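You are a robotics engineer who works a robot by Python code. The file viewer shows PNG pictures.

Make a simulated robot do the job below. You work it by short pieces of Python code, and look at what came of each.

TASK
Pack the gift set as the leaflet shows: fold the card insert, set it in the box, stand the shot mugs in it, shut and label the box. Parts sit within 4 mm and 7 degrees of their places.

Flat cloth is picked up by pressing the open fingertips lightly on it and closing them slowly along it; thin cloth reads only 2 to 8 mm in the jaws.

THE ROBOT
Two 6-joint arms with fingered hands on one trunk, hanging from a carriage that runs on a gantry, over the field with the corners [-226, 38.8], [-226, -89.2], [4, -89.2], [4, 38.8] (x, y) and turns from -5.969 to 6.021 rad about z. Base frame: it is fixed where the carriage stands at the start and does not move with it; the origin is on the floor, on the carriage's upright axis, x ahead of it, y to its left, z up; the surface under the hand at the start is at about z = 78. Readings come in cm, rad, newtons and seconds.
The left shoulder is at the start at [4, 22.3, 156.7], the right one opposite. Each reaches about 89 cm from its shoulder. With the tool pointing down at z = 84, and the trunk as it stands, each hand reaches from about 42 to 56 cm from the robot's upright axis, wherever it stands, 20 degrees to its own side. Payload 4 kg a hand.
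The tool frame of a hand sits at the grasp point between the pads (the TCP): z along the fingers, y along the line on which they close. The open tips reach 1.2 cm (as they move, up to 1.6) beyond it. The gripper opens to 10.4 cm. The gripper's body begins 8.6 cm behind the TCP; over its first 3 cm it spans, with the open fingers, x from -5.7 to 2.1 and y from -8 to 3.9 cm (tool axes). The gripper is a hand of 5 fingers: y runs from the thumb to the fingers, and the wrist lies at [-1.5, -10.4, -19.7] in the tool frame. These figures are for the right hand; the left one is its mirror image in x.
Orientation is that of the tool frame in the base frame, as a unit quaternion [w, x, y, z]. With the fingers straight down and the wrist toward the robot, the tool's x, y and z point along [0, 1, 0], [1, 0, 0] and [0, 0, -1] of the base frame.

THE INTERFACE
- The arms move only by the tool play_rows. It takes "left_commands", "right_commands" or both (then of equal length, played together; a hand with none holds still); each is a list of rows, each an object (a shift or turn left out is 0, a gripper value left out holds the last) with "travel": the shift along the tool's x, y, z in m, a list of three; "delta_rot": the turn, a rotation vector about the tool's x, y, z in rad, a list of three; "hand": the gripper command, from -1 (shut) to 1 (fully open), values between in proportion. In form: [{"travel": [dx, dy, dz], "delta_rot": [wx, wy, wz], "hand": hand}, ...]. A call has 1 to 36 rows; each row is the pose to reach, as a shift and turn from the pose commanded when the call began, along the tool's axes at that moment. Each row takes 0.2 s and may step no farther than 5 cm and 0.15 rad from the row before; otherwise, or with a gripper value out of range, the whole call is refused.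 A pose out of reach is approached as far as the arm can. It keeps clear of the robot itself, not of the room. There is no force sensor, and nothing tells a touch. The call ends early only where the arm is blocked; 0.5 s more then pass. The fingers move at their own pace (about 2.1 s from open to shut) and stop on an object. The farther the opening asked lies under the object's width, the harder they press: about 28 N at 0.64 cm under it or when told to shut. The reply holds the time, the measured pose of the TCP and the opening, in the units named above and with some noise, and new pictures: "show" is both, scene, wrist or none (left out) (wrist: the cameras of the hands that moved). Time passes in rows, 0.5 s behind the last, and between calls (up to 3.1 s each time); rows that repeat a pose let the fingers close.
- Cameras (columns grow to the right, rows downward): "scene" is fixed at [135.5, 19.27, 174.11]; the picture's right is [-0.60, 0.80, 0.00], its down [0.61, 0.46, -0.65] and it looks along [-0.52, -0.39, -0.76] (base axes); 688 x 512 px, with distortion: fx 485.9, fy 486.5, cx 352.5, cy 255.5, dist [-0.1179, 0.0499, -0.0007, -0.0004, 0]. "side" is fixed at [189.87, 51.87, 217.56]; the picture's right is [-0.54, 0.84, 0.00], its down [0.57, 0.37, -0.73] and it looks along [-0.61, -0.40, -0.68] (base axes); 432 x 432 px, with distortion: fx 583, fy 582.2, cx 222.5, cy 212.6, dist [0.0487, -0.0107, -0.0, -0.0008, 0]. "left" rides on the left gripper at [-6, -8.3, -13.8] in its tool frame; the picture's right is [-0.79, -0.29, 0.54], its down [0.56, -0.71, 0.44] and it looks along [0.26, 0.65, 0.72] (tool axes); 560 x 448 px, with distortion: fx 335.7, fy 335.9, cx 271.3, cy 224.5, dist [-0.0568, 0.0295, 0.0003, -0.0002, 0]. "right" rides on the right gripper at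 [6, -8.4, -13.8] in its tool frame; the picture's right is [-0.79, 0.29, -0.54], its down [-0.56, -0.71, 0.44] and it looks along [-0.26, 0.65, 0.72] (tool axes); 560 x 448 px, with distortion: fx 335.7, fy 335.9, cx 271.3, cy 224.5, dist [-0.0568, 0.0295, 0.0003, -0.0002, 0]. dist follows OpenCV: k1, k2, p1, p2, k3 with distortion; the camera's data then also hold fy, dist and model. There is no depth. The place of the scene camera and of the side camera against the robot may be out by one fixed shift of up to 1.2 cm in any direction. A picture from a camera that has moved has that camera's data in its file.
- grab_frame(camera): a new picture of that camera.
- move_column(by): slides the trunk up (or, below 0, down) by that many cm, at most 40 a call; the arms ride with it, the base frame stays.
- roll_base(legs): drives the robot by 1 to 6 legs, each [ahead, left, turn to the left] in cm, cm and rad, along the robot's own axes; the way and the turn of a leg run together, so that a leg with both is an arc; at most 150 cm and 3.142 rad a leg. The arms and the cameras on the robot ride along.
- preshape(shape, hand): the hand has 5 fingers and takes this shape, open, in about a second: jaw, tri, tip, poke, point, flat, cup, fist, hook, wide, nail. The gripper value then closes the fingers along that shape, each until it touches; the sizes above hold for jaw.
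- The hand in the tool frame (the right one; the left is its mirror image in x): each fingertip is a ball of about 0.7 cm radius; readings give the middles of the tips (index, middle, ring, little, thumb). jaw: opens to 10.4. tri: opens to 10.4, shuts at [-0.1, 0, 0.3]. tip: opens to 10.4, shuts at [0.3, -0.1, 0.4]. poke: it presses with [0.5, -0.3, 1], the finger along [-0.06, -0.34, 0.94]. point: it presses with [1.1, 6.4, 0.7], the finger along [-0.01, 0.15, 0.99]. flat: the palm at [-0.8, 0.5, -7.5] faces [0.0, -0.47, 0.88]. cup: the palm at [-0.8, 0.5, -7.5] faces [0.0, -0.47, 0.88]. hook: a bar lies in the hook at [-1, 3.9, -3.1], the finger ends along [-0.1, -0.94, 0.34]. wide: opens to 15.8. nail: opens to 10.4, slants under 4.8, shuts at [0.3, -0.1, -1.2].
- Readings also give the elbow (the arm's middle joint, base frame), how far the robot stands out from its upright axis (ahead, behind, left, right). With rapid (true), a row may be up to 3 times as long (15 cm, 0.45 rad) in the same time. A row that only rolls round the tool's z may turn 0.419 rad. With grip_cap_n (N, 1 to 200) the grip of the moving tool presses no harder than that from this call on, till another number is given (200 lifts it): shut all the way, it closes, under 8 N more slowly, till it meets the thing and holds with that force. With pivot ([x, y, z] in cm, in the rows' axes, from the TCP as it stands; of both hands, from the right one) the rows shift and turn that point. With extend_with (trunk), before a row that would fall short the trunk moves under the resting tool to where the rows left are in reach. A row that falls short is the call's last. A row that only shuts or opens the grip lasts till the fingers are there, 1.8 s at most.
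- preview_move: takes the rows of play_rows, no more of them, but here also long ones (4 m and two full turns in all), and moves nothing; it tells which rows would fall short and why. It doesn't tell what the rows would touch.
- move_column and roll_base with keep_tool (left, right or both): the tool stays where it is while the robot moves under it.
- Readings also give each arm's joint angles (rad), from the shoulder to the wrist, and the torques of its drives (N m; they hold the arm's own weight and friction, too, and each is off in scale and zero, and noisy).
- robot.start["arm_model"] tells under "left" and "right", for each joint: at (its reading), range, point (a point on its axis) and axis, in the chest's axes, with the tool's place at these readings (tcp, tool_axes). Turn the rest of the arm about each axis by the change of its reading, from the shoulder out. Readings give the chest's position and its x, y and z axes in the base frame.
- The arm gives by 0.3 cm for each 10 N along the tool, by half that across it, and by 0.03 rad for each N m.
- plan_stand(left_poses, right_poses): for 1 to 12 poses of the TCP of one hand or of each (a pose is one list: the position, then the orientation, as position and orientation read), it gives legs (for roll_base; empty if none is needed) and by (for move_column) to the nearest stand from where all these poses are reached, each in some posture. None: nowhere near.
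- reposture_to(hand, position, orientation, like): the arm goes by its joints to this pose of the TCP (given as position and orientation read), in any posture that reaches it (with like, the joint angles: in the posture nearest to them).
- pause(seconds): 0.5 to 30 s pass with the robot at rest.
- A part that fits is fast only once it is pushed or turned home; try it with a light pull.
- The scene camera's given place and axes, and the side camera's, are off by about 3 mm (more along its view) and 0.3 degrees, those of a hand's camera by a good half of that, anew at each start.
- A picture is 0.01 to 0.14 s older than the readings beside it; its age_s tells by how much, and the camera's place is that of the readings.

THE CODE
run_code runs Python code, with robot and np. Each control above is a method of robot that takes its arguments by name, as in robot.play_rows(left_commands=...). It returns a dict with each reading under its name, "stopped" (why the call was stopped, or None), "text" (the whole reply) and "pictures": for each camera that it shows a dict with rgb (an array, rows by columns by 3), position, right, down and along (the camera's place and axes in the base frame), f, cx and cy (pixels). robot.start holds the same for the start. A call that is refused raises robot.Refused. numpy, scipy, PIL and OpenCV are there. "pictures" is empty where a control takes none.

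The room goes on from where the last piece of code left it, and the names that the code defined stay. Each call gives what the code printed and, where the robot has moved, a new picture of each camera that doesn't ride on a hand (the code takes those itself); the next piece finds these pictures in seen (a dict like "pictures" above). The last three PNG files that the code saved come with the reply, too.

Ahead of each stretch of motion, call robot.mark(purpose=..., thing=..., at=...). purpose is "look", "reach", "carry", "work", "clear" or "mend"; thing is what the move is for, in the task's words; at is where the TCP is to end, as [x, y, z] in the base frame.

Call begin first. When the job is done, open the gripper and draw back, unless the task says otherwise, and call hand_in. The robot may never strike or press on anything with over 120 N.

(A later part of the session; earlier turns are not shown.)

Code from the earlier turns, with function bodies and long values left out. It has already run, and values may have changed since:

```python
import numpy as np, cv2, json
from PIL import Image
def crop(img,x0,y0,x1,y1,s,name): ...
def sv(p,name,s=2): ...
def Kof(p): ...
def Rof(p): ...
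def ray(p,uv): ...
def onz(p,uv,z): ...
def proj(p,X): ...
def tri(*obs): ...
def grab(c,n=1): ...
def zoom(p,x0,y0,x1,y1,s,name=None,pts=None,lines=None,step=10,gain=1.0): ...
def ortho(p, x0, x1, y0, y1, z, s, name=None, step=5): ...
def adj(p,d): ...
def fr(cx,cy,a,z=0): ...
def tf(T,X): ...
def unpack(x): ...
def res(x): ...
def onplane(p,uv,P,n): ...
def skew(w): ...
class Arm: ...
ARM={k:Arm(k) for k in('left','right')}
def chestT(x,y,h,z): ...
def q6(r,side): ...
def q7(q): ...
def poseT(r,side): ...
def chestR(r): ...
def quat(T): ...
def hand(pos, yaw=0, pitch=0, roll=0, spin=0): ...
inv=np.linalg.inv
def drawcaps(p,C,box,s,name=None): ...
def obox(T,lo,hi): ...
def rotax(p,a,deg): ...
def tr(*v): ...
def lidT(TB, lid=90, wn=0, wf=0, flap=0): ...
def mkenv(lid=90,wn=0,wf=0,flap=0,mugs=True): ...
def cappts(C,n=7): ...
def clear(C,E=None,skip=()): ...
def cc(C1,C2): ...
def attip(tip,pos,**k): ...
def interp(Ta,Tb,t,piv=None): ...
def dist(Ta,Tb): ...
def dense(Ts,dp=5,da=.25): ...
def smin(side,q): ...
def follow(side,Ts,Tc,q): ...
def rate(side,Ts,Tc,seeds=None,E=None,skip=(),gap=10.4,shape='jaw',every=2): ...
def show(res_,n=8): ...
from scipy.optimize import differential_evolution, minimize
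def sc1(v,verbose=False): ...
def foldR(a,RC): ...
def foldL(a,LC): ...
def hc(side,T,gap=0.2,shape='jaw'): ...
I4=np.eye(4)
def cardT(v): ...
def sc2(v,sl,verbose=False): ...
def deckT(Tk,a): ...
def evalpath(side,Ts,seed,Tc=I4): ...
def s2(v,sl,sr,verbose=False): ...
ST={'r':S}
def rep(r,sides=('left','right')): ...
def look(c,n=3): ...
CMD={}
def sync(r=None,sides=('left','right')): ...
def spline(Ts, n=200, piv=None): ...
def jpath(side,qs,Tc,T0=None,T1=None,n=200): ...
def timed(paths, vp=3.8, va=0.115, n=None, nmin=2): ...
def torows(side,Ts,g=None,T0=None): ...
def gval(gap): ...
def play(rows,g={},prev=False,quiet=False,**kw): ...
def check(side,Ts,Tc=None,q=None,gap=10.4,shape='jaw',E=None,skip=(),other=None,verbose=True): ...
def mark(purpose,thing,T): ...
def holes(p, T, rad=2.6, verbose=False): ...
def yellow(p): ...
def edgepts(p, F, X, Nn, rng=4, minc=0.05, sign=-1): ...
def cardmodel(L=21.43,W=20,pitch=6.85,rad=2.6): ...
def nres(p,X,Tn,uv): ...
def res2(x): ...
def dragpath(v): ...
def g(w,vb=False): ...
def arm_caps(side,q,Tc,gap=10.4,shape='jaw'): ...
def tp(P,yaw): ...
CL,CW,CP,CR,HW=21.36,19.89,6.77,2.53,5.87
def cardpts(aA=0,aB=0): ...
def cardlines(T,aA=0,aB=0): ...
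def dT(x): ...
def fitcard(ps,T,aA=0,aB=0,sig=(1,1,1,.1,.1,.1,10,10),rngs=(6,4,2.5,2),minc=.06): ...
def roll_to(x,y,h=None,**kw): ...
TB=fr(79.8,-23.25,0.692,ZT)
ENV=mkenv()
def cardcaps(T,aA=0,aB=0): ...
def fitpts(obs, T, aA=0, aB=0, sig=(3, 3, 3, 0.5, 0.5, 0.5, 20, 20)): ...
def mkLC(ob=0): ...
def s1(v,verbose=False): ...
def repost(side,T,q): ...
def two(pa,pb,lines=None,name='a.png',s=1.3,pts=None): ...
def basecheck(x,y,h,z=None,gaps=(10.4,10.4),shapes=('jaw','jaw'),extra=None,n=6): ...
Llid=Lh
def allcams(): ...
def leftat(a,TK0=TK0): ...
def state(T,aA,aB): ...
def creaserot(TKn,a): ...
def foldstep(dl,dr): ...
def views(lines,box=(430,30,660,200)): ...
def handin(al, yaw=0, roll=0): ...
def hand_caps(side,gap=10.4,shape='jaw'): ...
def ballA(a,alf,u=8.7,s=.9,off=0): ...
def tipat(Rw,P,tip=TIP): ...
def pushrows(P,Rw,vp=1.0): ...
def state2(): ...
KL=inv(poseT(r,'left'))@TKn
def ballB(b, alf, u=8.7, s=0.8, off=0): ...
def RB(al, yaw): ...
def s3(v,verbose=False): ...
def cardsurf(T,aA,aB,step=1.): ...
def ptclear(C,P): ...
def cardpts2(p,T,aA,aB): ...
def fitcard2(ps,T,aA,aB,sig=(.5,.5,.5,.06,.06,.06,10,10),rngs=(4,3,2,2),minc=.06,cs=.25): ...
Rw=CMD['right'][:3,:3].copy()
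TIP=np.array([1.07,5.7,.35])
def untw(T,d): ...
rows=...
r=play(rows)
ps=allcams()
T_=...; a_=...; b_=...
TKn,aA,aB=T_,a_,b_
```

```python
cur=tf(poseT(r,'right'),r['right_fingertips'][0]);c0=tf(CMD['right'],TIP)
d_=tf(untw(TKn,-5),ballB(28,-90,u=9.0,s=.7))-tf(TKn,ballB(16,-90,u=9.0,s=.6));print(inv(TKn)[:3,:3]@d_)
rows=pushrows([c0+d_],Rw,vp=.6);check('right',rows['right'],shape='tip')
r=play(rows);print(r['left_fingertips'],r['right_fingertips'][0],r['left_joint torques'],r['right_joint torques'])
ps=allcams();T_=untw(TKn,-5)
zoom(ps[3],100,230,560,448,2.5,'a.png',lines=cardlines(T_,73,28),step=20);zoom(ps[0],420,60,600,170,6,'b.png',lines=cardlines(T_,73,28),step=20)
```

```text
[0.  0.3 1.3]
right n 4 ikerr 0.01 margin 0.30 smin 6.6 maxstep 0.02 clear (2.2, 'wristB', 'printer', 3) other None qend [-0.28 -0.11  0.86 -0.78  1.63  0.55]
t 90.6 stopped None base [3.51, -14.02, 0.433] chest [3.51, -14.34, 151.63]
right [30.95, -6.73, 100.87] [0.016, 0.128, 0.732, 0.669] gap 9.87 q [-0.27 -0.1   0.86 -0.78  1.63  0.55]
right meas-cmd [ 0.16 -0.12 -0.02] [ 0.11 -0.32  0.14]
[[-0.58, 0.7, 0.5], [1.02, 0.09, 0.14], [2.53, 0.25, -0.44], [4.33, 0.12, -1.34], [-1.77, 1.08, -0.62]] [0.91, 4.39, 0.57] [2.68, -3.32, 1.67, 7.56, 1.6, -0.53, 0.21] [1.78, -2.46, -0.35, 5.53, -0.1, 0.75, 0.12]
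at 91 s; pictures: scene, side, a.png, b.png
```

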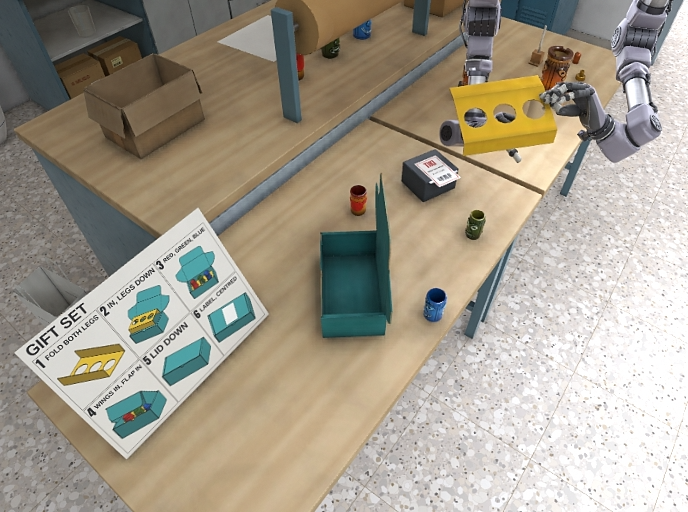

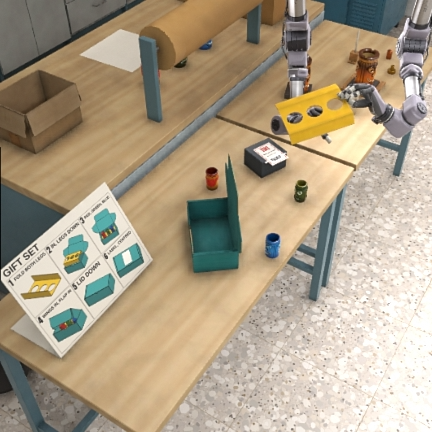

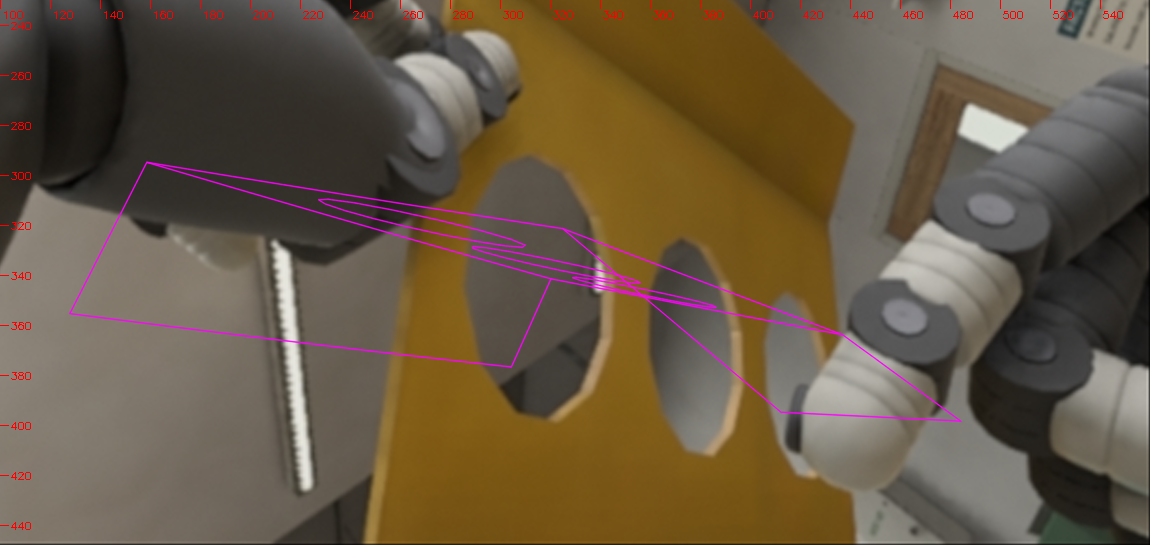

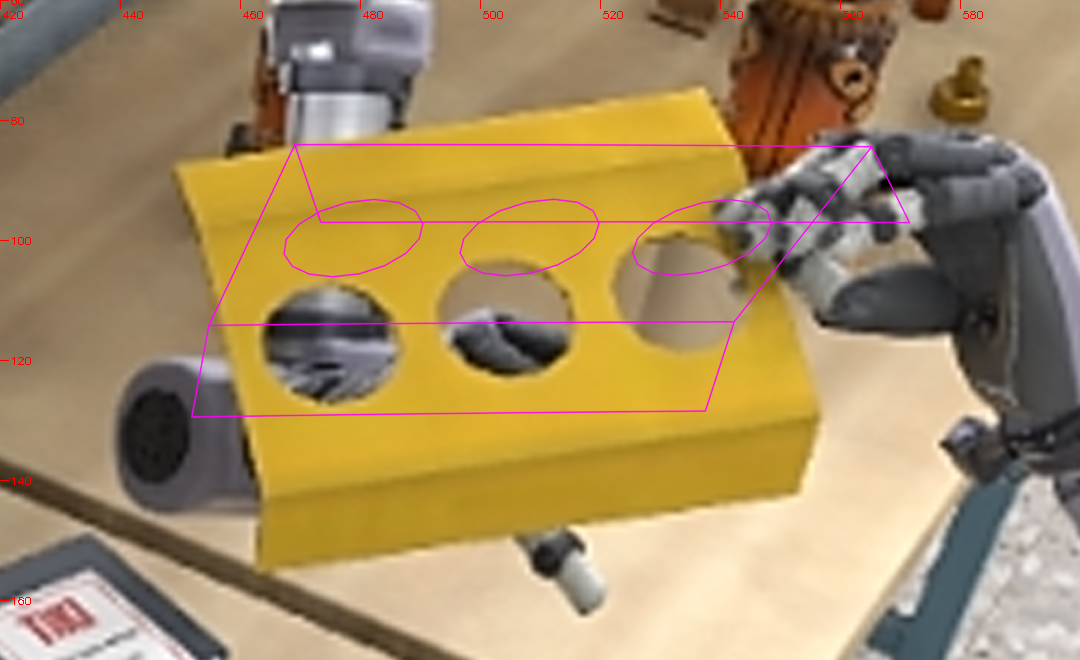

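```python
ps=allcams()
two(ps[3],ps[2],None,s=1.5)
T_,a_,b_=fitpts([(ps[0],('e',-1,-1),(449,87)),(ps[0],('e',1,-1),(537,74.3)),(ps[0],('c',-1,1),(464,143)),(ps[0],('c',1,1),(556.5,129)),(ps[0],('e',-1,1),(463,155.7)),(ps[0],('e',1,1),(553.3,142)),(ps[0],('h',-1),(475.3,117.3)),(ps[0],('h',0),(504.3,112.8)),(ps[0],('c',-1,-1),(453.5,97.5)),
(ps[3],('e',-1,-1),(442,280)),(ps[3],('c',-1,-1),(432,318)),(ps[3],('h',0),(377,368.5)),(ps[3],('h',1),(314,344))],poseT(r,'left')@KL@rotax([0,-2.3,0],[1,0,0],45),73,12,sig=(5,5,5,1,1,1,20,30))
TKn,aA,aB=T_,a_,b_;state2()
zoom(ps[0],420,60,600,170,6,'b.png',lines=cardlines(TKn,aA,aB),step=20)
```

```text
pts res [ 0.5 -1.4  0.   0.5  0.2  0.7 -0.8  2.6 -1.  -0.2 -2.5  1.6  0.2  1.4 -0.   2.2 -0.1  1.4  0.2 -0.6  0.3  2.7 -6.  -2.  -0.  -0.4] legs [77.16  7.59]
aA 77.2 aB 7.6 deck turn in left grip [44.6   1.59  1.71] left tips [ 9.08 -2.66 -0.84  9.52 -1.19 -1.68 10.24 -0.37 -2.89 10.13 -3.67  0.  ] right tip [7.96 1.09 6.74]
at 91 s; pictures: a.png, b.png
```

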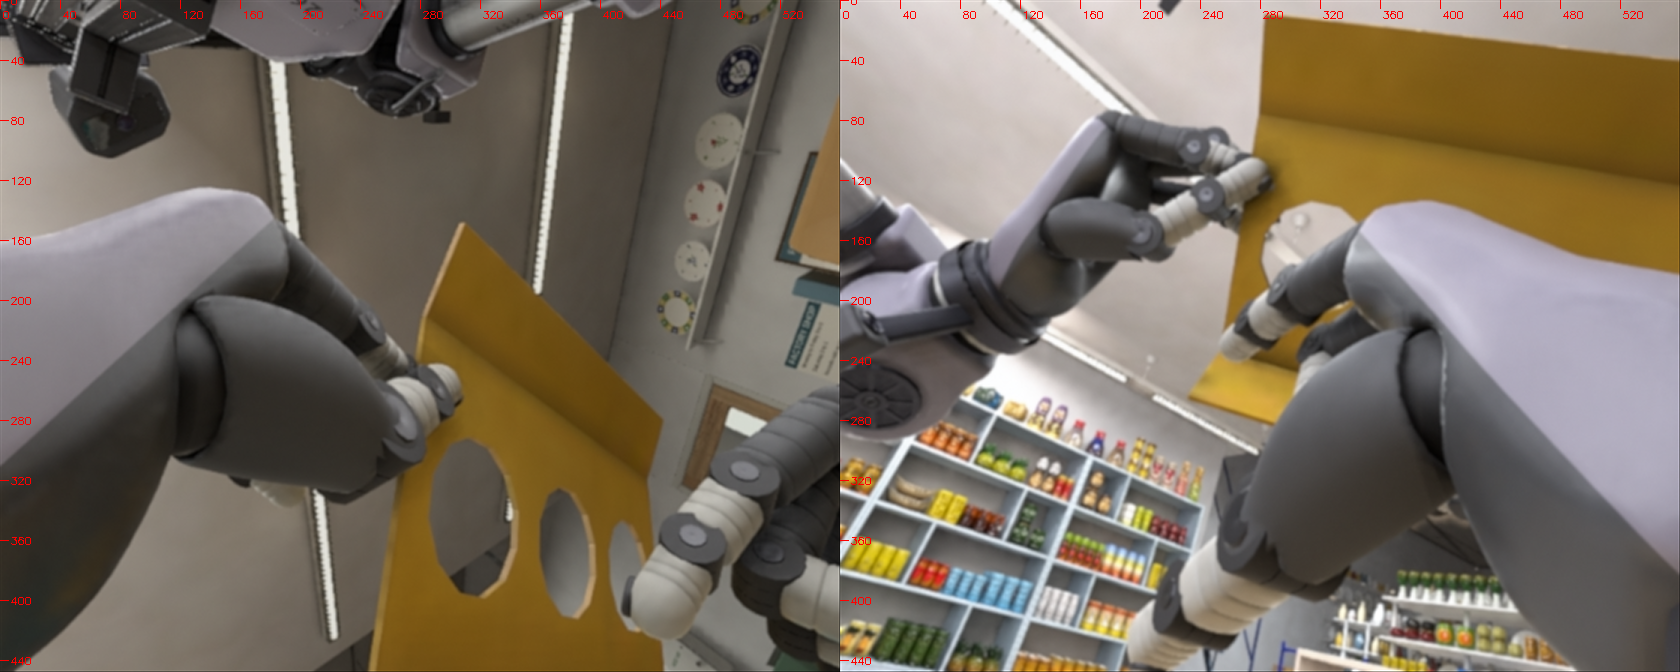

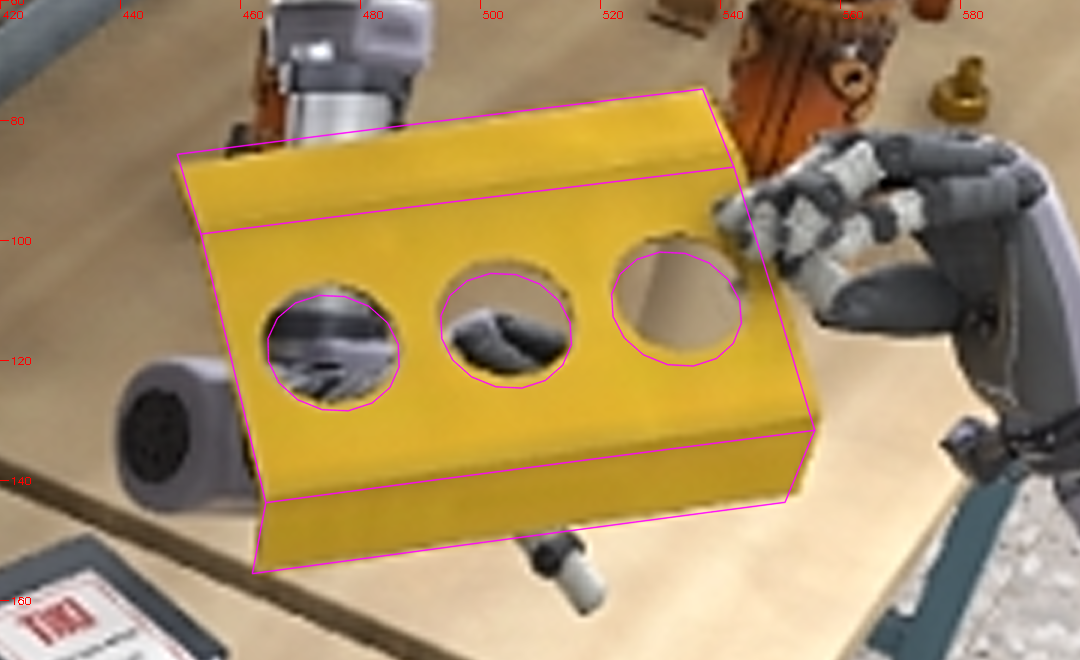

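```python
Tc=chestR(r);print((inv(Tc)@TKn)[:3])
for sub in([2],[3],[0,1]):
    T_,a_,b_=fitcard([ps[i] for i in sub],TKn,74,10,sig=(.5,.5,.5,.06,.06,.06,1,6),rngs=(4,3,2,2))
TKn,aA,aB=fitcard(ps,TKn,74,10,sig=(.5,.5,.5,.06,.06,.06,1,6),rngs=(4,3,2,2))
def pinchB(b,u=1.5,rr=1.75,ob=15):
    # right hand on leg B, fingers outside, thumb inside; pose in card frame
    T=np.eye(4);T[:3,:3]=RB(0,ob);T[:3,3]=[u,-(HW+rr),0];return rotax([0,-HW,0],[1,0,0],-b)@T
print(pinchB(0)[:3])
for ob in(15,25):
  Tp=TKn@pinchB(10,ob=ob);print(ob,ARM['right'].allik(inv(Tc)@Tp,14))
  for d in(20,45,70):print('  +',d,ARM['right'].allik(inv(Tc)@TKn@pinchB(10+d,ob=ob),10))
two(ps[3],ps[2],cardlines(TKn,aA,aB))
```

```text
[[ -0.32   0.85  -0.42  32.93]
 [  0.94   0.33  -0.05 -11.14]
 [  0.09  -0.41  -0.91 -40.55]]
fit n [46] rms 0.98 d [-0.19 -0.58  0.46] [19.74 -0.31 -0.05] legs [73.95 12.18]
fit n [97] rms 0.90 d [ 0.42 -0.06  0.76] [11.08  2.09 -0.03] legs [74.   16.55]
fit n [123, 54] rms 0.67 d [-0.06 -0.27 -0.3 ] [-4.41  4.04  1.51] legs [73.69 11.45]
fit n [81, 53, 36, 83] rms 0.99 d [ 0.05 -0.27  0.44] [ 8.86  2.62 -0.36] legs [74.7  12.23]
[[ 0.97  0.    0.26  1.5 ]
 [-0.26  0.    0.97 -7.62]
 [ 0.   -1.    0.    0.  ]]
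15 [array([-0.84, -0.1 ,  1.89, -0.72,  0.94,  0.81])]
  + 20 [array([-0.68, -0.14,  1.61, -0.53,  1.34,  0.56])]
  + 45 [array([-0.41, -0.17,  1.19, -0.42,  1.86,  0.36])]
  + 70 []
25 [array([-0.77,  0.  ,  1.84, -0.71,  1.02,  0.96])]
  + 20 [array([-0.62, -0.06,  1.56, -0.56,  1.4 ,  0.69])]
  + 45 [array([-0.36, -0.11,  1.15, -0.49,  1.91,  0.45])]
  + 70 []
at 91 s; pictures: a.png
```

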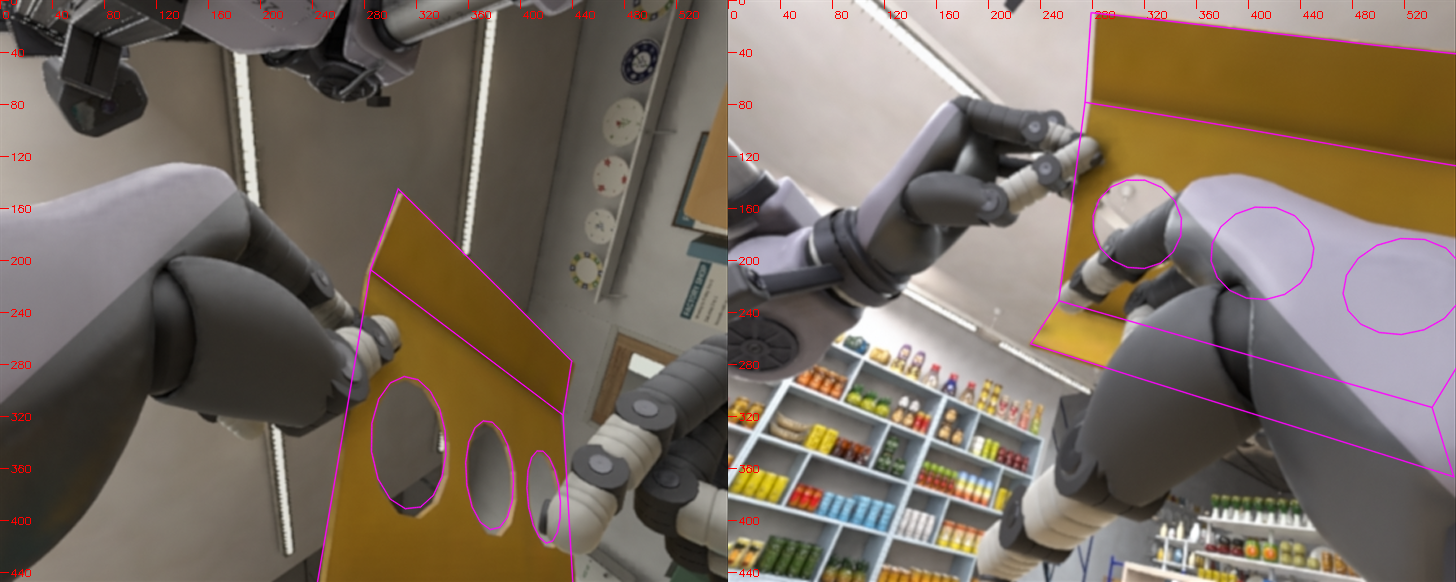

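```python
Tp=TKn@pinchB(12,ob=20)
mark('mend','card insert',Tp)
r=robot.preshape(shape='jaw',hand='right');ST['r']=r
D0=inv(TKn)@CMD['right'];print(D0[:3,3])
def at_(T,p): T=T.copy();T[:3,3]=p;return T
Pp=pinchB(12,ob=20)
keys=[D0,at_(interp(D0,Pp,.45),[3.0,-8.5,7.3]),at_(interp(D0,Pp,.85),[.5,-12.6,3.4]),Pp@tr(0,0,-3.2),Pp@tr(0,0,-.1)]
rows=timed({'right':spline([TKn@k for k in keys])},vp=2.2,va=.08);n=len(rows['right'])
gaps=np.interp(np.arange(n),[0,n*.5,n-1],[9,3.6,3.0])
Q=check('right',rows['right'],gap=4)
Ps=cardsurf(TKn,74,12);Cl=arm_caps('left',q6(r,'left'),Tc,.1)
print([(ptclear(arm_caps('right',q,Tc,g_+1),Ps)[0],cc(arm_caps('right',q,Tc,g_),Cl)[0]) for q,g_ in zip(Q,gaps)],Q[:,0].min())
```

```text
[ 6.4   4.12 10.31]
right n 14 ikerr 0.01 margin 0.25 smin 6.8 maxstep 0.11 clear (2.7, 'wristB', 'printer', 0) other None qend [-0.8  -0.05  1.84 -0.69  1.01  0.85]
[(3.4, 4.6), (3.7, 4.9), (3.9, 5.5), (3.9, 6.0), (3.6, 6.5), (2.9, 7.4), (2.1, 8.4), (1.3, 9.5), (0.7, 10.6), (1.6, 11.7), (1.6, 10.9), (1.8, 9.4), (1.8, 8.0), (1.8, 7.4)] -0.9007812729478424
at 91 s; pictures: scene, side
```

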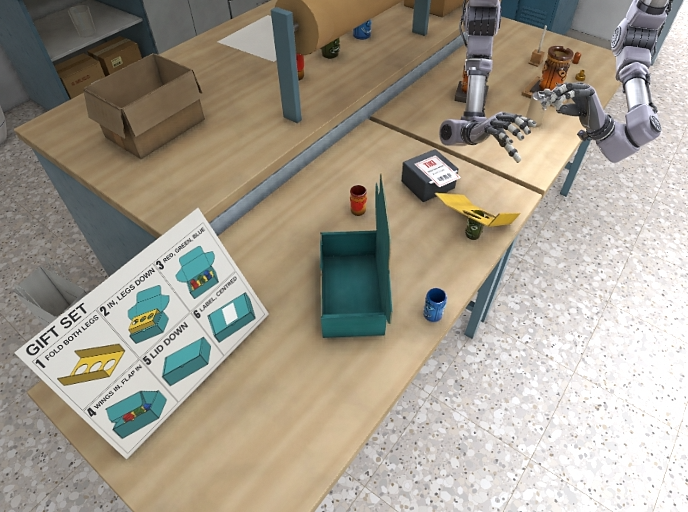

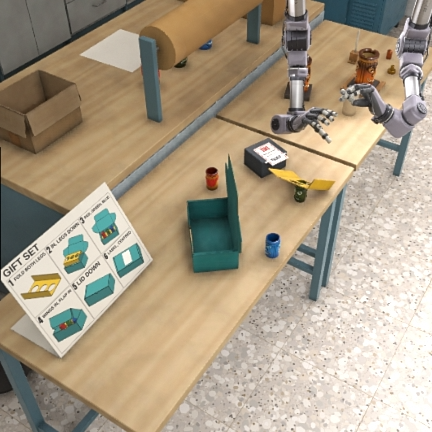

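```python
r=rep(robot.pause(seconds=1.0));print(r['left_fingertips'])
ps=allcams();zoom(ps[0],390,140,570,290,6,'a.png',step=20);two(ps[3],ps[2],None,name='b.png')
```

```text
t 92.5 stopped None base [3.51, -14.02, 0.433] chest [3.52, -14.34, 151.63]
left [30.73, -4.68, 113.39] [0.579, 0.687, 0.107, 0.425] gap 0.01 q [-0.24 -0.03  1.65  2.13 -1.66 -2.3 ]
right [30.98, -6.78, 100.88] [0.014, 0.13, 0.733, 0.667] gap 10.15 q [-0.28 -0.1   0.87 -0.78  1.62  0.55]
[[-0.49, -0.65, -0.05], [0.99, -0.36, -0.17], [2.6, 0.65, -0.3], [4.44, 0.47, -1.29], [-1.47, 1.92, -1.02]]
at 92 s; pictures: scene, side, a.png, b.png
```

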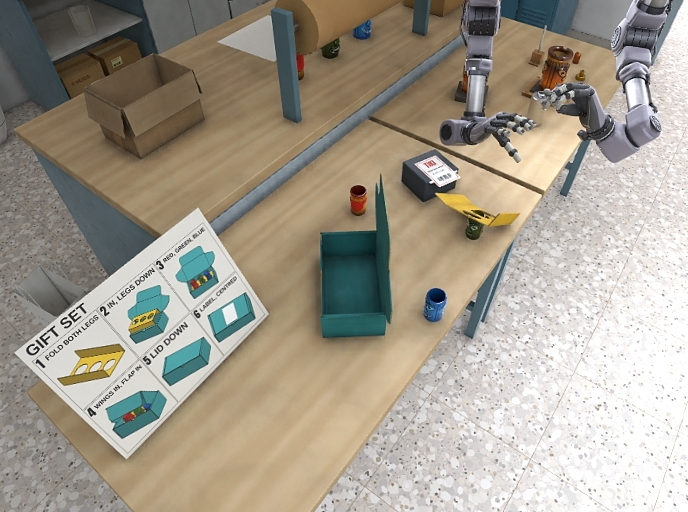

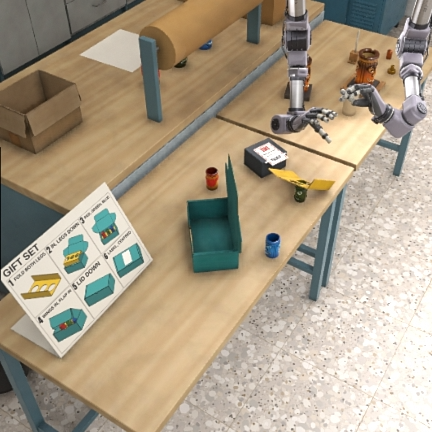

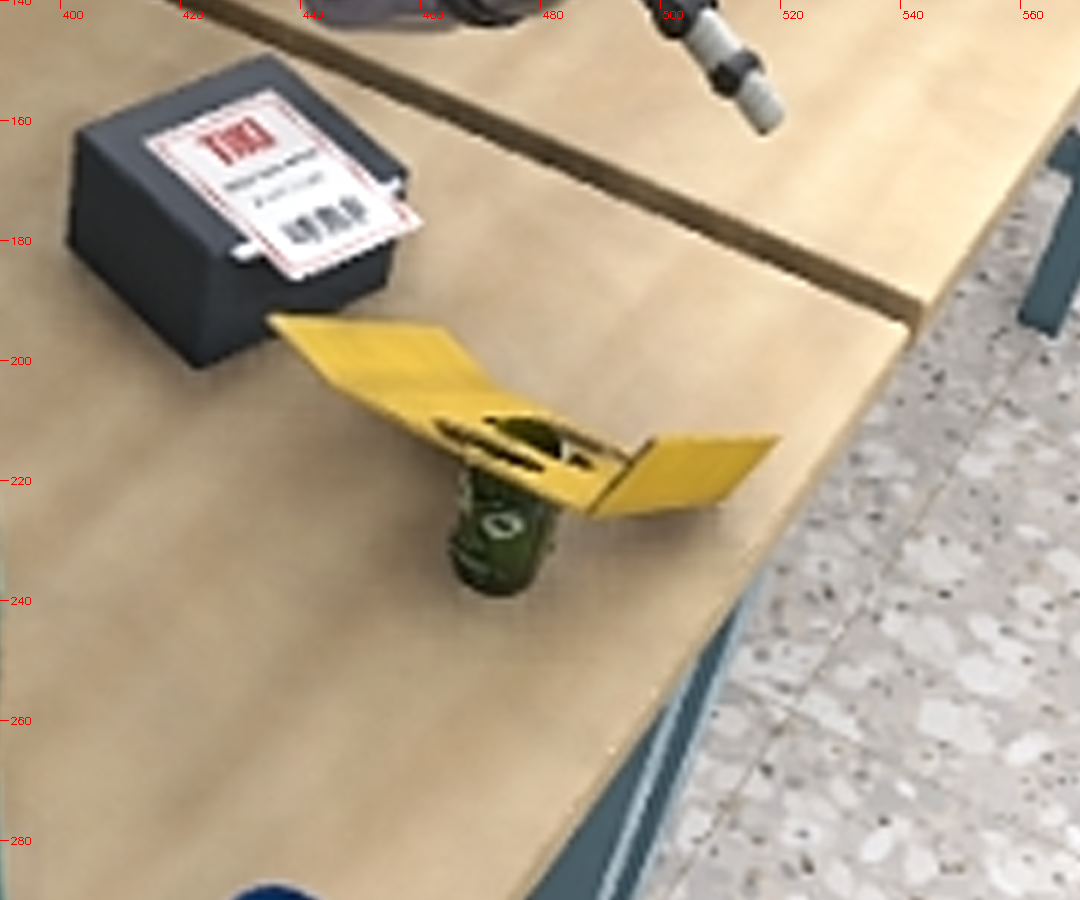

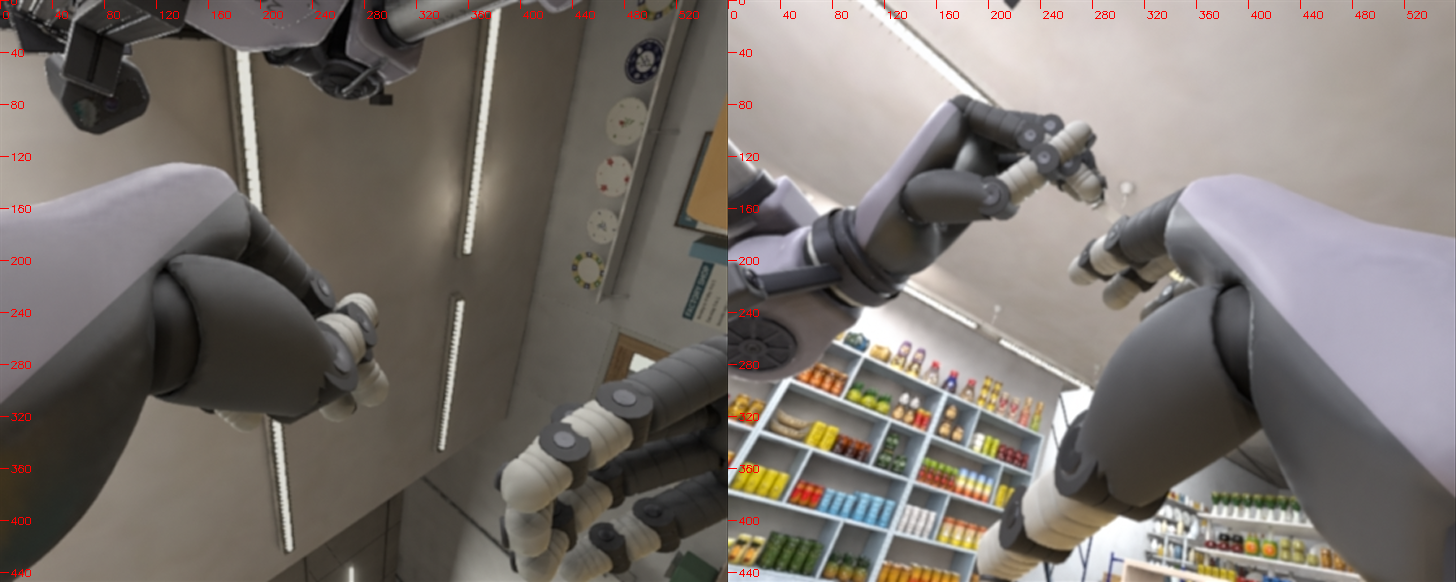

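```python
ps=[look('scene',6),look('side',6)]
zoom(ps[1],255,155,345,210,12,'a.png',step=10)
T_,a_,b_=fitpts([(ps[0],('e',1,-1),(434.5,192.3)),(ps[0],('e',-1,-1),(463.5,194.5)),(ps[0],('c',1,-1),(445,203.5)),(ps[0],('c',1,1),(488,225.3)),(ps[0],('e',1,1),(498.5,213)),(ps[0],('e',-1,1),(519.5,212.7)),(ps[0],('c',-1,1),(509.5,223.8))],fr(45,-8,0,85)@rotax([0,0,0],[0,1,0],-30),74,12,sig=(5,5,5,1,1,1,2,4))
print(T_[:3]);zoom(ps[0],425,180,530,245,10,'b.png',lines=cardlines(T_,a_,b_))
print(tf(T_,[[-CL/2,HW,0],[-CL/2,-HW,0],[CL/2,HW,0],[CL/2,-HW,0]]))
```

```text
pts res [-0.2  0.  -0.4  0.3  0.7 -0.3 -1.   0.3  0.3 -0.1  0.4 -0.   0.  -0.2] legs [74.43 14.9 ]
[[ 0.8   0.07 -0.59 43.47]
 [-0.06  1.    0.03 -8.67]
 [ 0.59  0.01  0.81 84.71]]
[[ 35.28  -2.18  78.45]
 [ 34.48 -13.89  78.35]
 [ 52.47  -3.46  91.07]
 [ 51.66 -15.17  90.97]]
at 92 s; pictures: a.png, b.png
```

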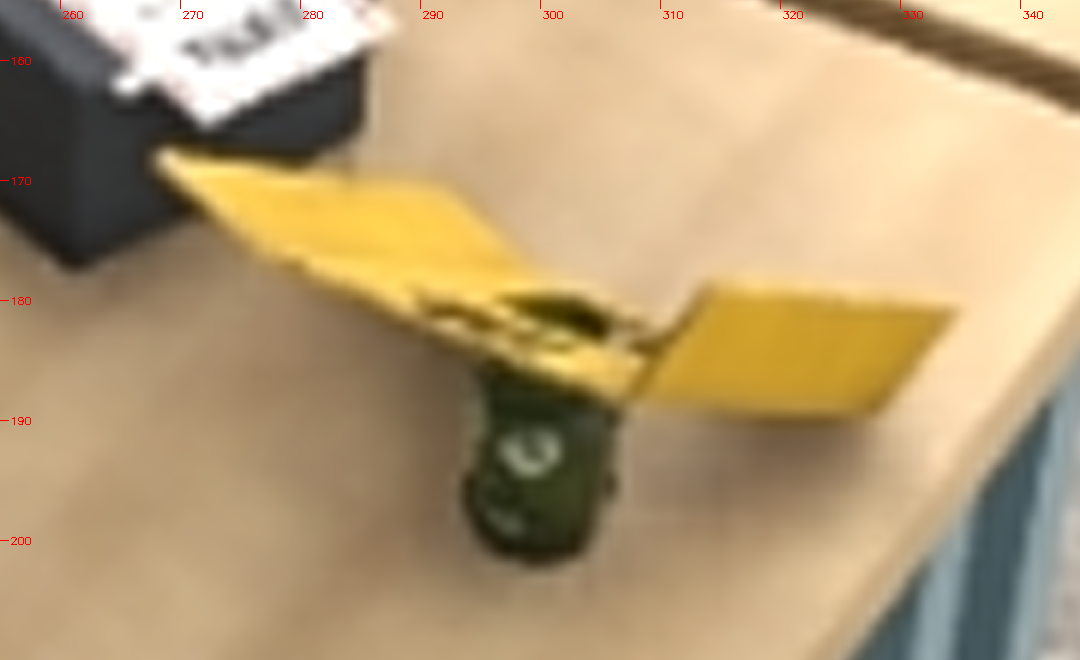

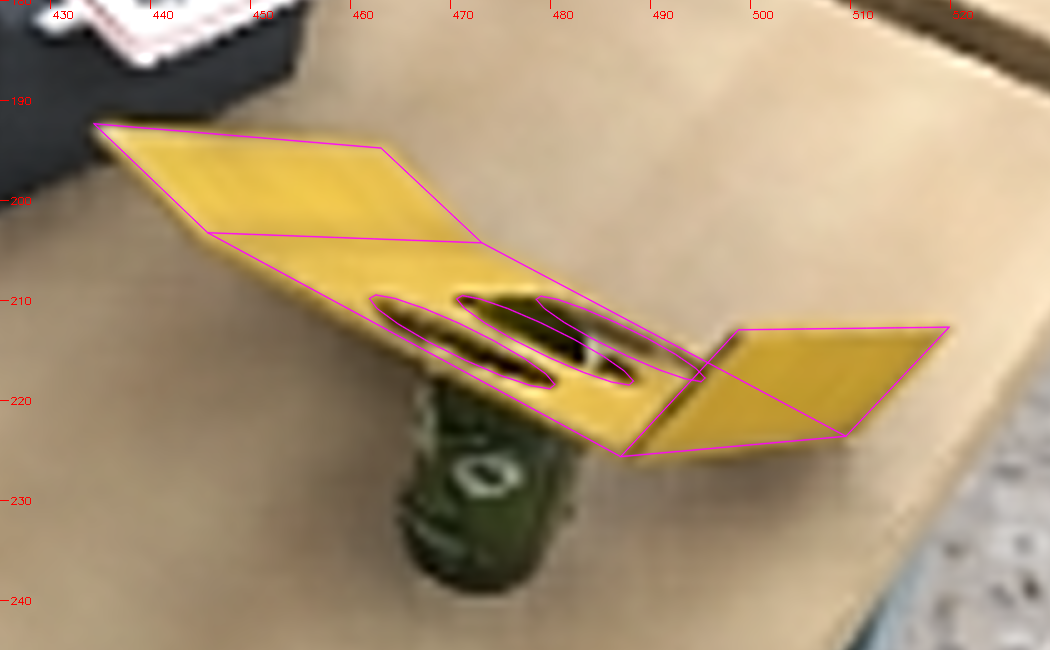

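```python
TKm=T_;TKm[2,3]-=.15
ENV['card']=obox(TKm,[-10.7,-9.9,-.1],[10.7,7,4])
def deckpinch(side,ob=0,vt=2.0):
    if side=='left':return hand([9.65,-vt,0],yaw=180+ob,pitch=90,spin=180)@rotax([0,0,0],[0,0,1],5)
    return hand([9.65,vt,0],yaw=180+ob,pitch=90,spin=180)@rotax([0,0,0],[0,0,1],-5)
SKc=[('f','card'),('th','card')]
for side in('left','right'):
    Tg=TKm@deckpinch(side);res_=[]
    for y,h in((-14.3,24.8),(-14.3,10),(-14.3,0),(-22,10),(-22,0),(-30,0)):
        for z in(132,138,144,151.6):
            for m,s,c,Q in rate(side,[Tg@tr(0,0,-5),Tg,tr(-3,0,8)@Tg],chestT(3.5,y,np.radians(h),z),skip=SKc,gap=4):res_.append((s,m,c,y,h,z,Q[1]))
    print(side)
    for r_ in sorted(res_,key=lambda r:-min(r[0]/6,r[1]/.3,r[2][0]/2.5))[:7]:print(*r_)
Tpl=TB@hand([0,0,4.3],roll=3)
pathI=dense([tr(0,0,14)@TB@hand([-3,-4,4.3],roll=3),tr(0,0,8)@Tpl,Tpl]);res_=[]
for h in(-30,-15,0):
  for y in(-50,-42,-34,-26):
    for z in(122,130,138):
      for m,s,c,Q in rate('left',pathI,chestT(3.9,y,np.radians(h),z),seeds=[[.7,.5,.8,-.8,-1,.4],[.7,.5,.8,2.2,1.1,-2.4],[.7,.5,.8,-2.2,1,2.4]],gap=8.5,shape='tip',skip=[('cam',''),('f',''),('th','')]): res_.append((s,m,c,h,y,z,Q[-1]))
for r_ in sorted(res_,key=lambda r:-min(r[0]/7,r[1]/.4,r[2][0]/2.5))[:6]:print(*r_)
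```

```text
left
right
1.6 0.19 (8.4, 'wristB', 'flap') -14.3 24.8 151.6 [ 0.61 -0.13  0.59  0.11 -1.42  0.49]
8.2 0.4 (1.5, 'palm', 'flap') -30 -50 130 [ 0.44  0.47  1.01 -0.17 -1.21  1.09]
4.8 0.55 (1.5, 'palm', 'flap') -30 -50 138 [ 0.55  0.4   0.59 -0.3  -0.89  1.19]
8.2 0.39 (1.5, 'palm', 'flap') -30 -42 130 [ 0.52  0.32  0.97 -0.33 -1.25  1.13]
4.5 0.5 (1.5, 'palm', 'flap') -30 -42 138 [ 0.62  0.28  0.54 -0.45 -0.94  1.29]
7.4 0.42 (1.5, 'palm', 'flap') -30 -34 130 [ 0.63  0.18  0.84 -0.48 -1.25  1.21]
5.2 0.39 (1.5, 'palm', 'flap') -30 -26 130 [ 0.77  0.06  0.6  -0.61 -1.21  1.34]
at 92 s; pictures: none, as the robot has not moved
```

```python
for side,hs,ys in(('left',(-45,-30,-15,0,12),(-35,-27,-20,-14.3)),('right',(15,24.8,35,48),(-14.3,-7,0,8))):
  for ob in((0,-15) if side=='left' else (0,15)):
    Tg=TKm@deckpinch(side,ob);res_=[]
    for y in ys:
      for h in hs:
        for z in(140,146,151.6,157):
            for m,s,c,Q in rate(side,[Tg@tr(0,0,-3),Tg,tr(-.5,0,4)@Tg],chestT(3.5,y,np.radians(h),z),seeds=[[.5,0,.7,0,-1.4,0],[.5,0,.7,2.7,1.4,-2.7],[.5,0,.7,-2.7,1.4,2.7]],skip=SKc,gap=4):res_.append((s,m,c,y,h,z,Q[1]))
    print(side,ob)
    for r_ in sorted(res_,key=lambda r:-min(r[0]/6,r[1]/.3,r[2][0]/2.5))[:4]:print(*r_)
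```

```text
left 0
7.5 0.51 (7.4, 'f1', 'green') -27 -45 151.6 [-0.21  0.62  1.42  0.86 -1.46  0.52]
8.2 0.37 (7.4, 'f1', 'green') -20 -45 151.6 [-0.07  0.48  1.4   0.7  -1.56  0.55]
7.0 0.48 (7.4, 'f1', 'green') -20 -45 157 [ 0.03  0.4   1.12  0.62 -1.42  0.42]
6.8 0.43 (7.4, 'f1', 'green') -14.3 -45 157 [ 0.14  0.3   1.05  0.52 -1.44  0.45]
left -15
7.1 0.42 (5.0, 'wristA', 'flap') -27 -45 157 [-0.    0.41  1.1   0.45 -1.47  0.27]
6.9 0.46 (5.4, 'wristA', 'flap') -35 -45 151.6 [-0.26  0.66  1.39  0.72 -1.5   0.34]
6.9 0.35 (5.2, 'wristA', 'flap') -20 -45 157 [ 0.12  0.3   1.03  0.33 -1.51  0.3 ]
6.6 0.53 (4.7, 'wristA', 'flap') -35 -45 157 [-0.12  0.54  1.1   0.6  -1.38  0.2 ]
right 0
8.1 0.49 (7.5, 'f1', 'green') 0 48 151.6 [-0.16  0.55  1.45  0.82 -1.47  0.73]
8.6 0.37 (7.5, 'f1', 'green') -7 48 151.6 [-0.01  0.4   1.39  0.66 -1.55  0.75]
7.2 0.56 (7.5, 'f1', 'green') 0 48 157 [-0.04  0.46  1.17  0.74 -1.36  0.58]
7.1 0.49 (7.5, 'f1', 'green') -7 48 157 [ 0.09  0.34  1.11  0.61 -1.4   0.62]
right 15
7.5 0.41 (7.4, 'f0', 'green') 8 48 151.6 [-0.2   0.59  1.42  0.72 -1.55  0.55]
6.9 0.39 (7.4, 'f0', 'green') 0 48 157 [ 0.07  0.36  1.08  0.46 -1.49  0.46]
6.9 0.48 (7.4, 'f0', 'green') 8 48 157 [-0.07  0.49  1.13  0.61 -1.43  0.41]
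6.1 0.35 (7.4, 'f0', 'green') -7 48 157 [ 0.21  0.25  0.95  0.34 -1.5   0.48]
at 92 s; pictures: none, as the robot has not moved
```

```python
a=zoom(ps[0],250,0,470,140,4.6,step=20);b=zoom(ps[1],120,0,300,130,5.62,step=20);Image.fromarray(np.vstack([a[:,:1010],b[:,:1010]])).save('a.png')
sv(Llid,'b.png',1.8)
```

```text
at 92 s; pictures: a.png, b.png
```

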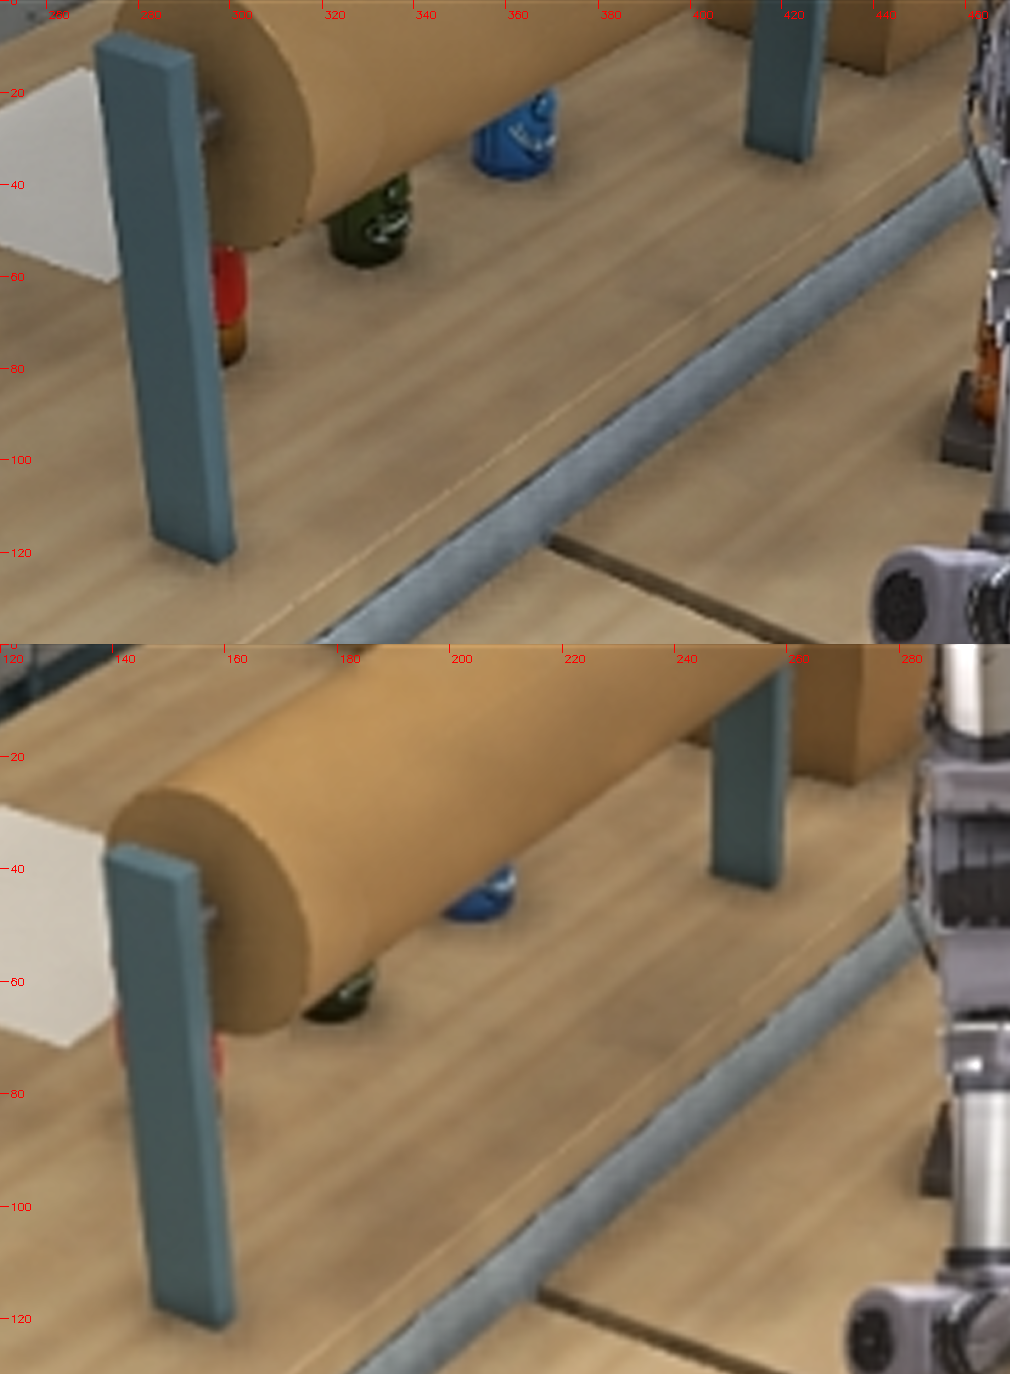

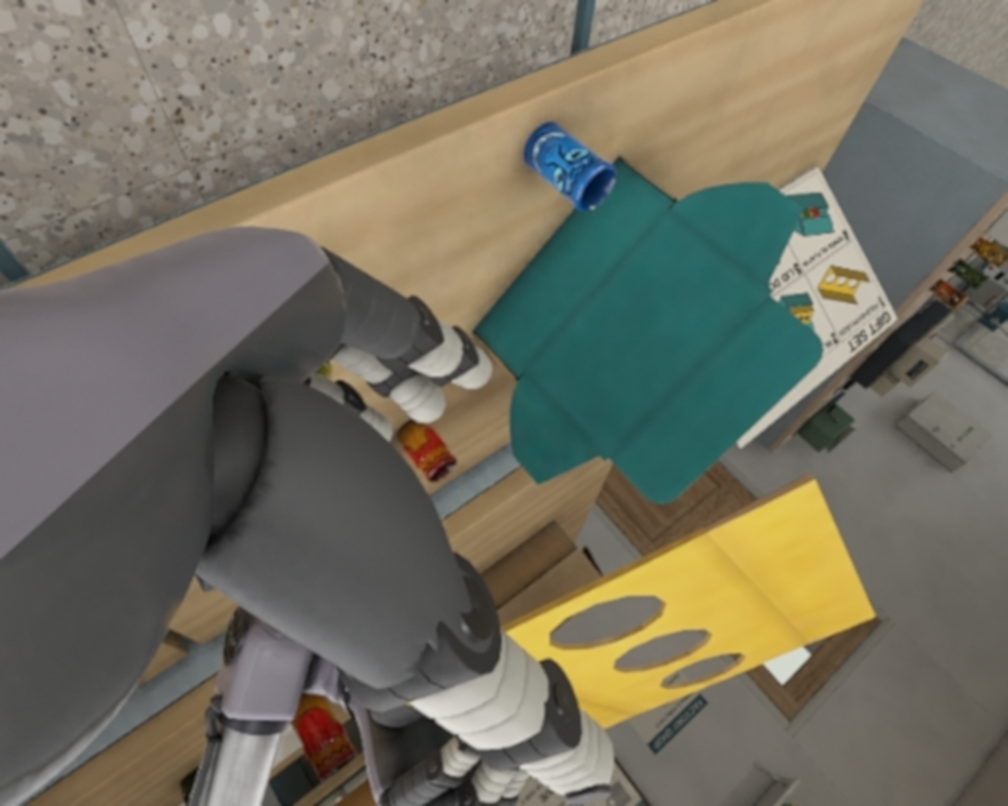

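```python
s0,s1_=ps
for n_,a,b in(('post base',(297.5,122.5),(158.8,122.5)),('post top',(288.5,16),(151.8,42)),('post2 base',(424.5,35.3),(257.5,43.8)),('red mug',(298,73),None)):
    if b:print(n_,tri((s0,a),(s1_,b)))
print('red jar',tri((s0,(297.5,62)),(Llid,(181,410))))
for z in(86,88,90,92):
    B=onz(s0,(297.5,122.5),z);print(z,B,onz(s0,(424.5,35.3),z),onz(s0,(340,107.5),z),'top',onplane(s0,(288.5,16),B,np.array([1.,0,0])),'roll side',onplane(s0,[(318,35),(303,54)],B-[3,0,0],np.array([1.,0,0])))
```

```text
post base (array([ 39.47, -75.12,  82.99]), [array([0. , 0.4]), array([ 0. , -0.4])])
post top (array([ 39.75, -74.56, 117.7 ]), [array([-0.3,  0.4]), array([ 0.3, -0.3])])
post2 base (array([-29.65, -70.  ,  88.16]), [array([-0.2, -0.1]), array([0.2, 0.1])])
red jar (array([ 23.04, -87.99,  94.38]), [array([ 1. , -3.4]), array([ 0.2, -4.2])])
86 [ 42.47 -72.15  86.  ] [-33.83 -72.14  86.  ] [ 27.96 -66.7   86.  ] top [ 42.47 -71.76 119.42] roll side [[ 39.47 -64.46 115.07]
 [ 39.47 -70.4  107.91]]
88 [ 44.59 -70.06  88.  ] [-29.96 -70.06  88.  ] [ 30.41 -64.75  88.  ] top [ 44.59 -69.69 120.65] roll side [[ 41.59 -62.61 116.36]
 [ 41.59 -68.42 109.36]]
90 [ 46.71 -67.98  90.  ] [-26.09 -67.97  90.  ] [ 32.86 -62.79  90.  ] top [ 46.71 -67.62 121.88] roll side [[ 43.71 -60.77 117.65]
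 [ 43.71 -66.44 110.81]]
92 [ 48.83 -65.9   92.  ] [-22.22 -65.89  92.  ] [ 35.31 -60.83  92.  ] top [ 48.83 -65.54 123.12] roll side [[ 45.83 -58.92 118.94]
 [ 45.83 -64.47 112.26]]
at 92 s; pictures: none, as the robot has not moved
```

```python
ENV['roll']=obox(I4,[-35,-90,85],[44,-63.5,127]);ENV['counter']=obox(I4,[-100,-150,0],[100,-66,86.5])
ENV['bottle']=obox(I4,[-20,-20,78],[-12,-12,92])
sync()
print(basecheck(3.7,-3,46))
Tc2=chestT(3.7,-3,np.radians(46),151.6)
Tg=TKm@deckpinch('right');qg,e=ARM['right'].ik(inv(Tc2)@Tg@tr(0,0,-4),[-.05,.45,1.4,.75,-1.5,.75]);print(qg,e)
MQ=np.array([1,1,1,-1,1,-1.])
qL2=np.array([-.38,.05,1.35,.72,1.45,.1]);print(ARM['left'].fk(qL2)[:3,3])
qr0=q6(r,'right');ql0=q6(r,'left')
qs_r=[qr0,np.array([-.35,.15,1.55,-.35,.9,.6]),np.array([-.3,.42,1.9,.25,-.2,.65]),np.array([-.12,.52,1.65,.68,-1.25,.72]),qg]
qs_l=[ql0,np.array([-.35,.15,1.7,1.55,-.5,-1.3]),np.array([-.38,.15,1.6,1.1,.5,-.6]),qL2]
Pr=jpath('right',qs_r,Tc2,None,Tg@tr(0,0,-4));Pl=jpath('left',qs_l,Tc2)
rows=timed({'right':Pr,'left':Pl},vp=4.3,va=.13)
Qr=check('right',rows['right'],Tc2,qr0,gap=8);Ql=check('left',rows['left'],Tc2,ql0,gap=8)
print(min(cc(arm_caps('right',a,Tc2),arm_caps('left',b,Tc2)) for a,b in zip(Qr,Ql)));print(np.array([T[:3,3] for T in rows['right']])[::3])
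```

```text
[(2.3, 'wristB', 'printer', 'right', 0), (2.5, 'wristB', 'printer', 'right', 1), (2.9, 'wristB', 'printer', 'right', 2)]
[ 0.01  0.5   1.38  0.75 -1.59  0.7 ] 0.001790522020668406
[ 30.57  41.38 -44.67]
right n 32 ikerr 0.01 margin 0.31 smin 1.0 maxstep 0.14 clear (2.0, 'th', 'card', 31) other None qend [ 0.01  0.5   1.38  0.75 -1.59  0.7 ]
left n 32 ikerr 0.01 margin 0.38 smin 0.4 maxstep 0.13 clear (27.2, 'elbow', 'tiki2', 29) other None qend [-0.38  0.05  1.35  0.72  1.45  0.1 ]
(2.0, 'f0', 'th')
[[ 27.48  14.01 101.22]
 [ 35.58  13.59 104.89]
 [ 43.48  12.75 109.85]
 [ 50.74  11.65 113.79]
 [ 57.39  10.59 116.35]
 [ 61.77   9.97 116.15]
 [ 63.22   8.62 110.99]
 [ 62.72   5.75 104.26]
 [ 60.85   1.7   98.7 ]
 [ 57.88  -2.89  95.18]
 [ 54.96  -7.12  92.78]]
at 92 s; pictures: none, as the robot has not moved
```

```python
# card frame for the mirrored fold: +u toward the right hand, leg B toward the robot
def cardM(v): return tr(*v[:3])@rotax([0,0,0],[0,0,1],v[3])@rotax([0,0,0],[0,1,0],v[4])@rotax([0,0,0],[1,0,0],v[5])
def pinchBL(b,u=1.5,rr=2.3,ob=20):
    return rotax([0,-HW,0],[1,0,0],-b)@hand([u,-(HW+rr),0],yaw=90-ob,pitch=90)
def deckB(Tk,a): return Tk@rotax([0,-HW,0],[1,0,0],a)
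DR=deckpinch('right')
def s4(v,verbose=False):
    Tk=cardM(v);P=pinchBL(15,ob=v[6]);sh=v[7]
    a=evalpath('left',[Tk@P@tr(0,0,-5),Tk@P,Tk@rotax([0,-HW,0],[1,0,0],-sh)@P],[-.25,0,1.5,2.3,-1.3,-2.5])
    b=evalpath('right',[deckB(Tk,x)@DR for x in np.linspace(0,125-sh,6)],[.11,.03,1.53,1.33,-1.41,1.5])
    if verbose:print(a,b,sep='\n')
    return -min(a[0],b[0],1.1)+.002*(abs(v[4])+abs(v[5]))
f=differential_evolution(s4,[(40,60),(-2,16),(-40,-25),(-105,-65),(-10,25),(-25,30),(12,30),(0,35)],popsize=5,maxiter=40,seed=2,polish=False,tol=1e-3)
print(f.x,f.fun);s4(f.x,True);V4=f.x
```

```text
[ 49.36   4.55 -36.71 -86.56  12.75  16.01  29.63   0.68] -1.0407885613908436
(np.float64(1.1181462799289652), array([[-0.45,  0.  ,  1.78,  2.52, -0.97, -2.66],
       [-0.33, -0.06,  1.68,  2.44, -0.95, -2.63],
       [-0.34, -0.07,  1.7 ,  2.43, -0.93, -2.62]]), np.float64(0.3354438839786895), np.float64(6.733095243160165))
(np.float64(1.098319852993745), array([[ 0.26,  0.04,  1.54,  1.2 , -1.5 ,  1.47],
       [ 0.11,  0.07,  1.74,  1.29, -1.26,  1.16],
       [-0.02,  0.11,  1.84,  1.51, -1.02,  0.7 ],
       [-0.1 ,  0.16,  1.79,  1.94, -0.92,  0.03],
       [-0.1 ,  0.17,  1.61,  2.34, -1.11, -0.66],
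       [-0.02,  0.13,  1.33,  2.5 , -1.47, -1.18]]), np.float64(0.3627026969016196), np.float64(6.58991911796247))
at 92 s; pictures: none, as the robot has not moved
```

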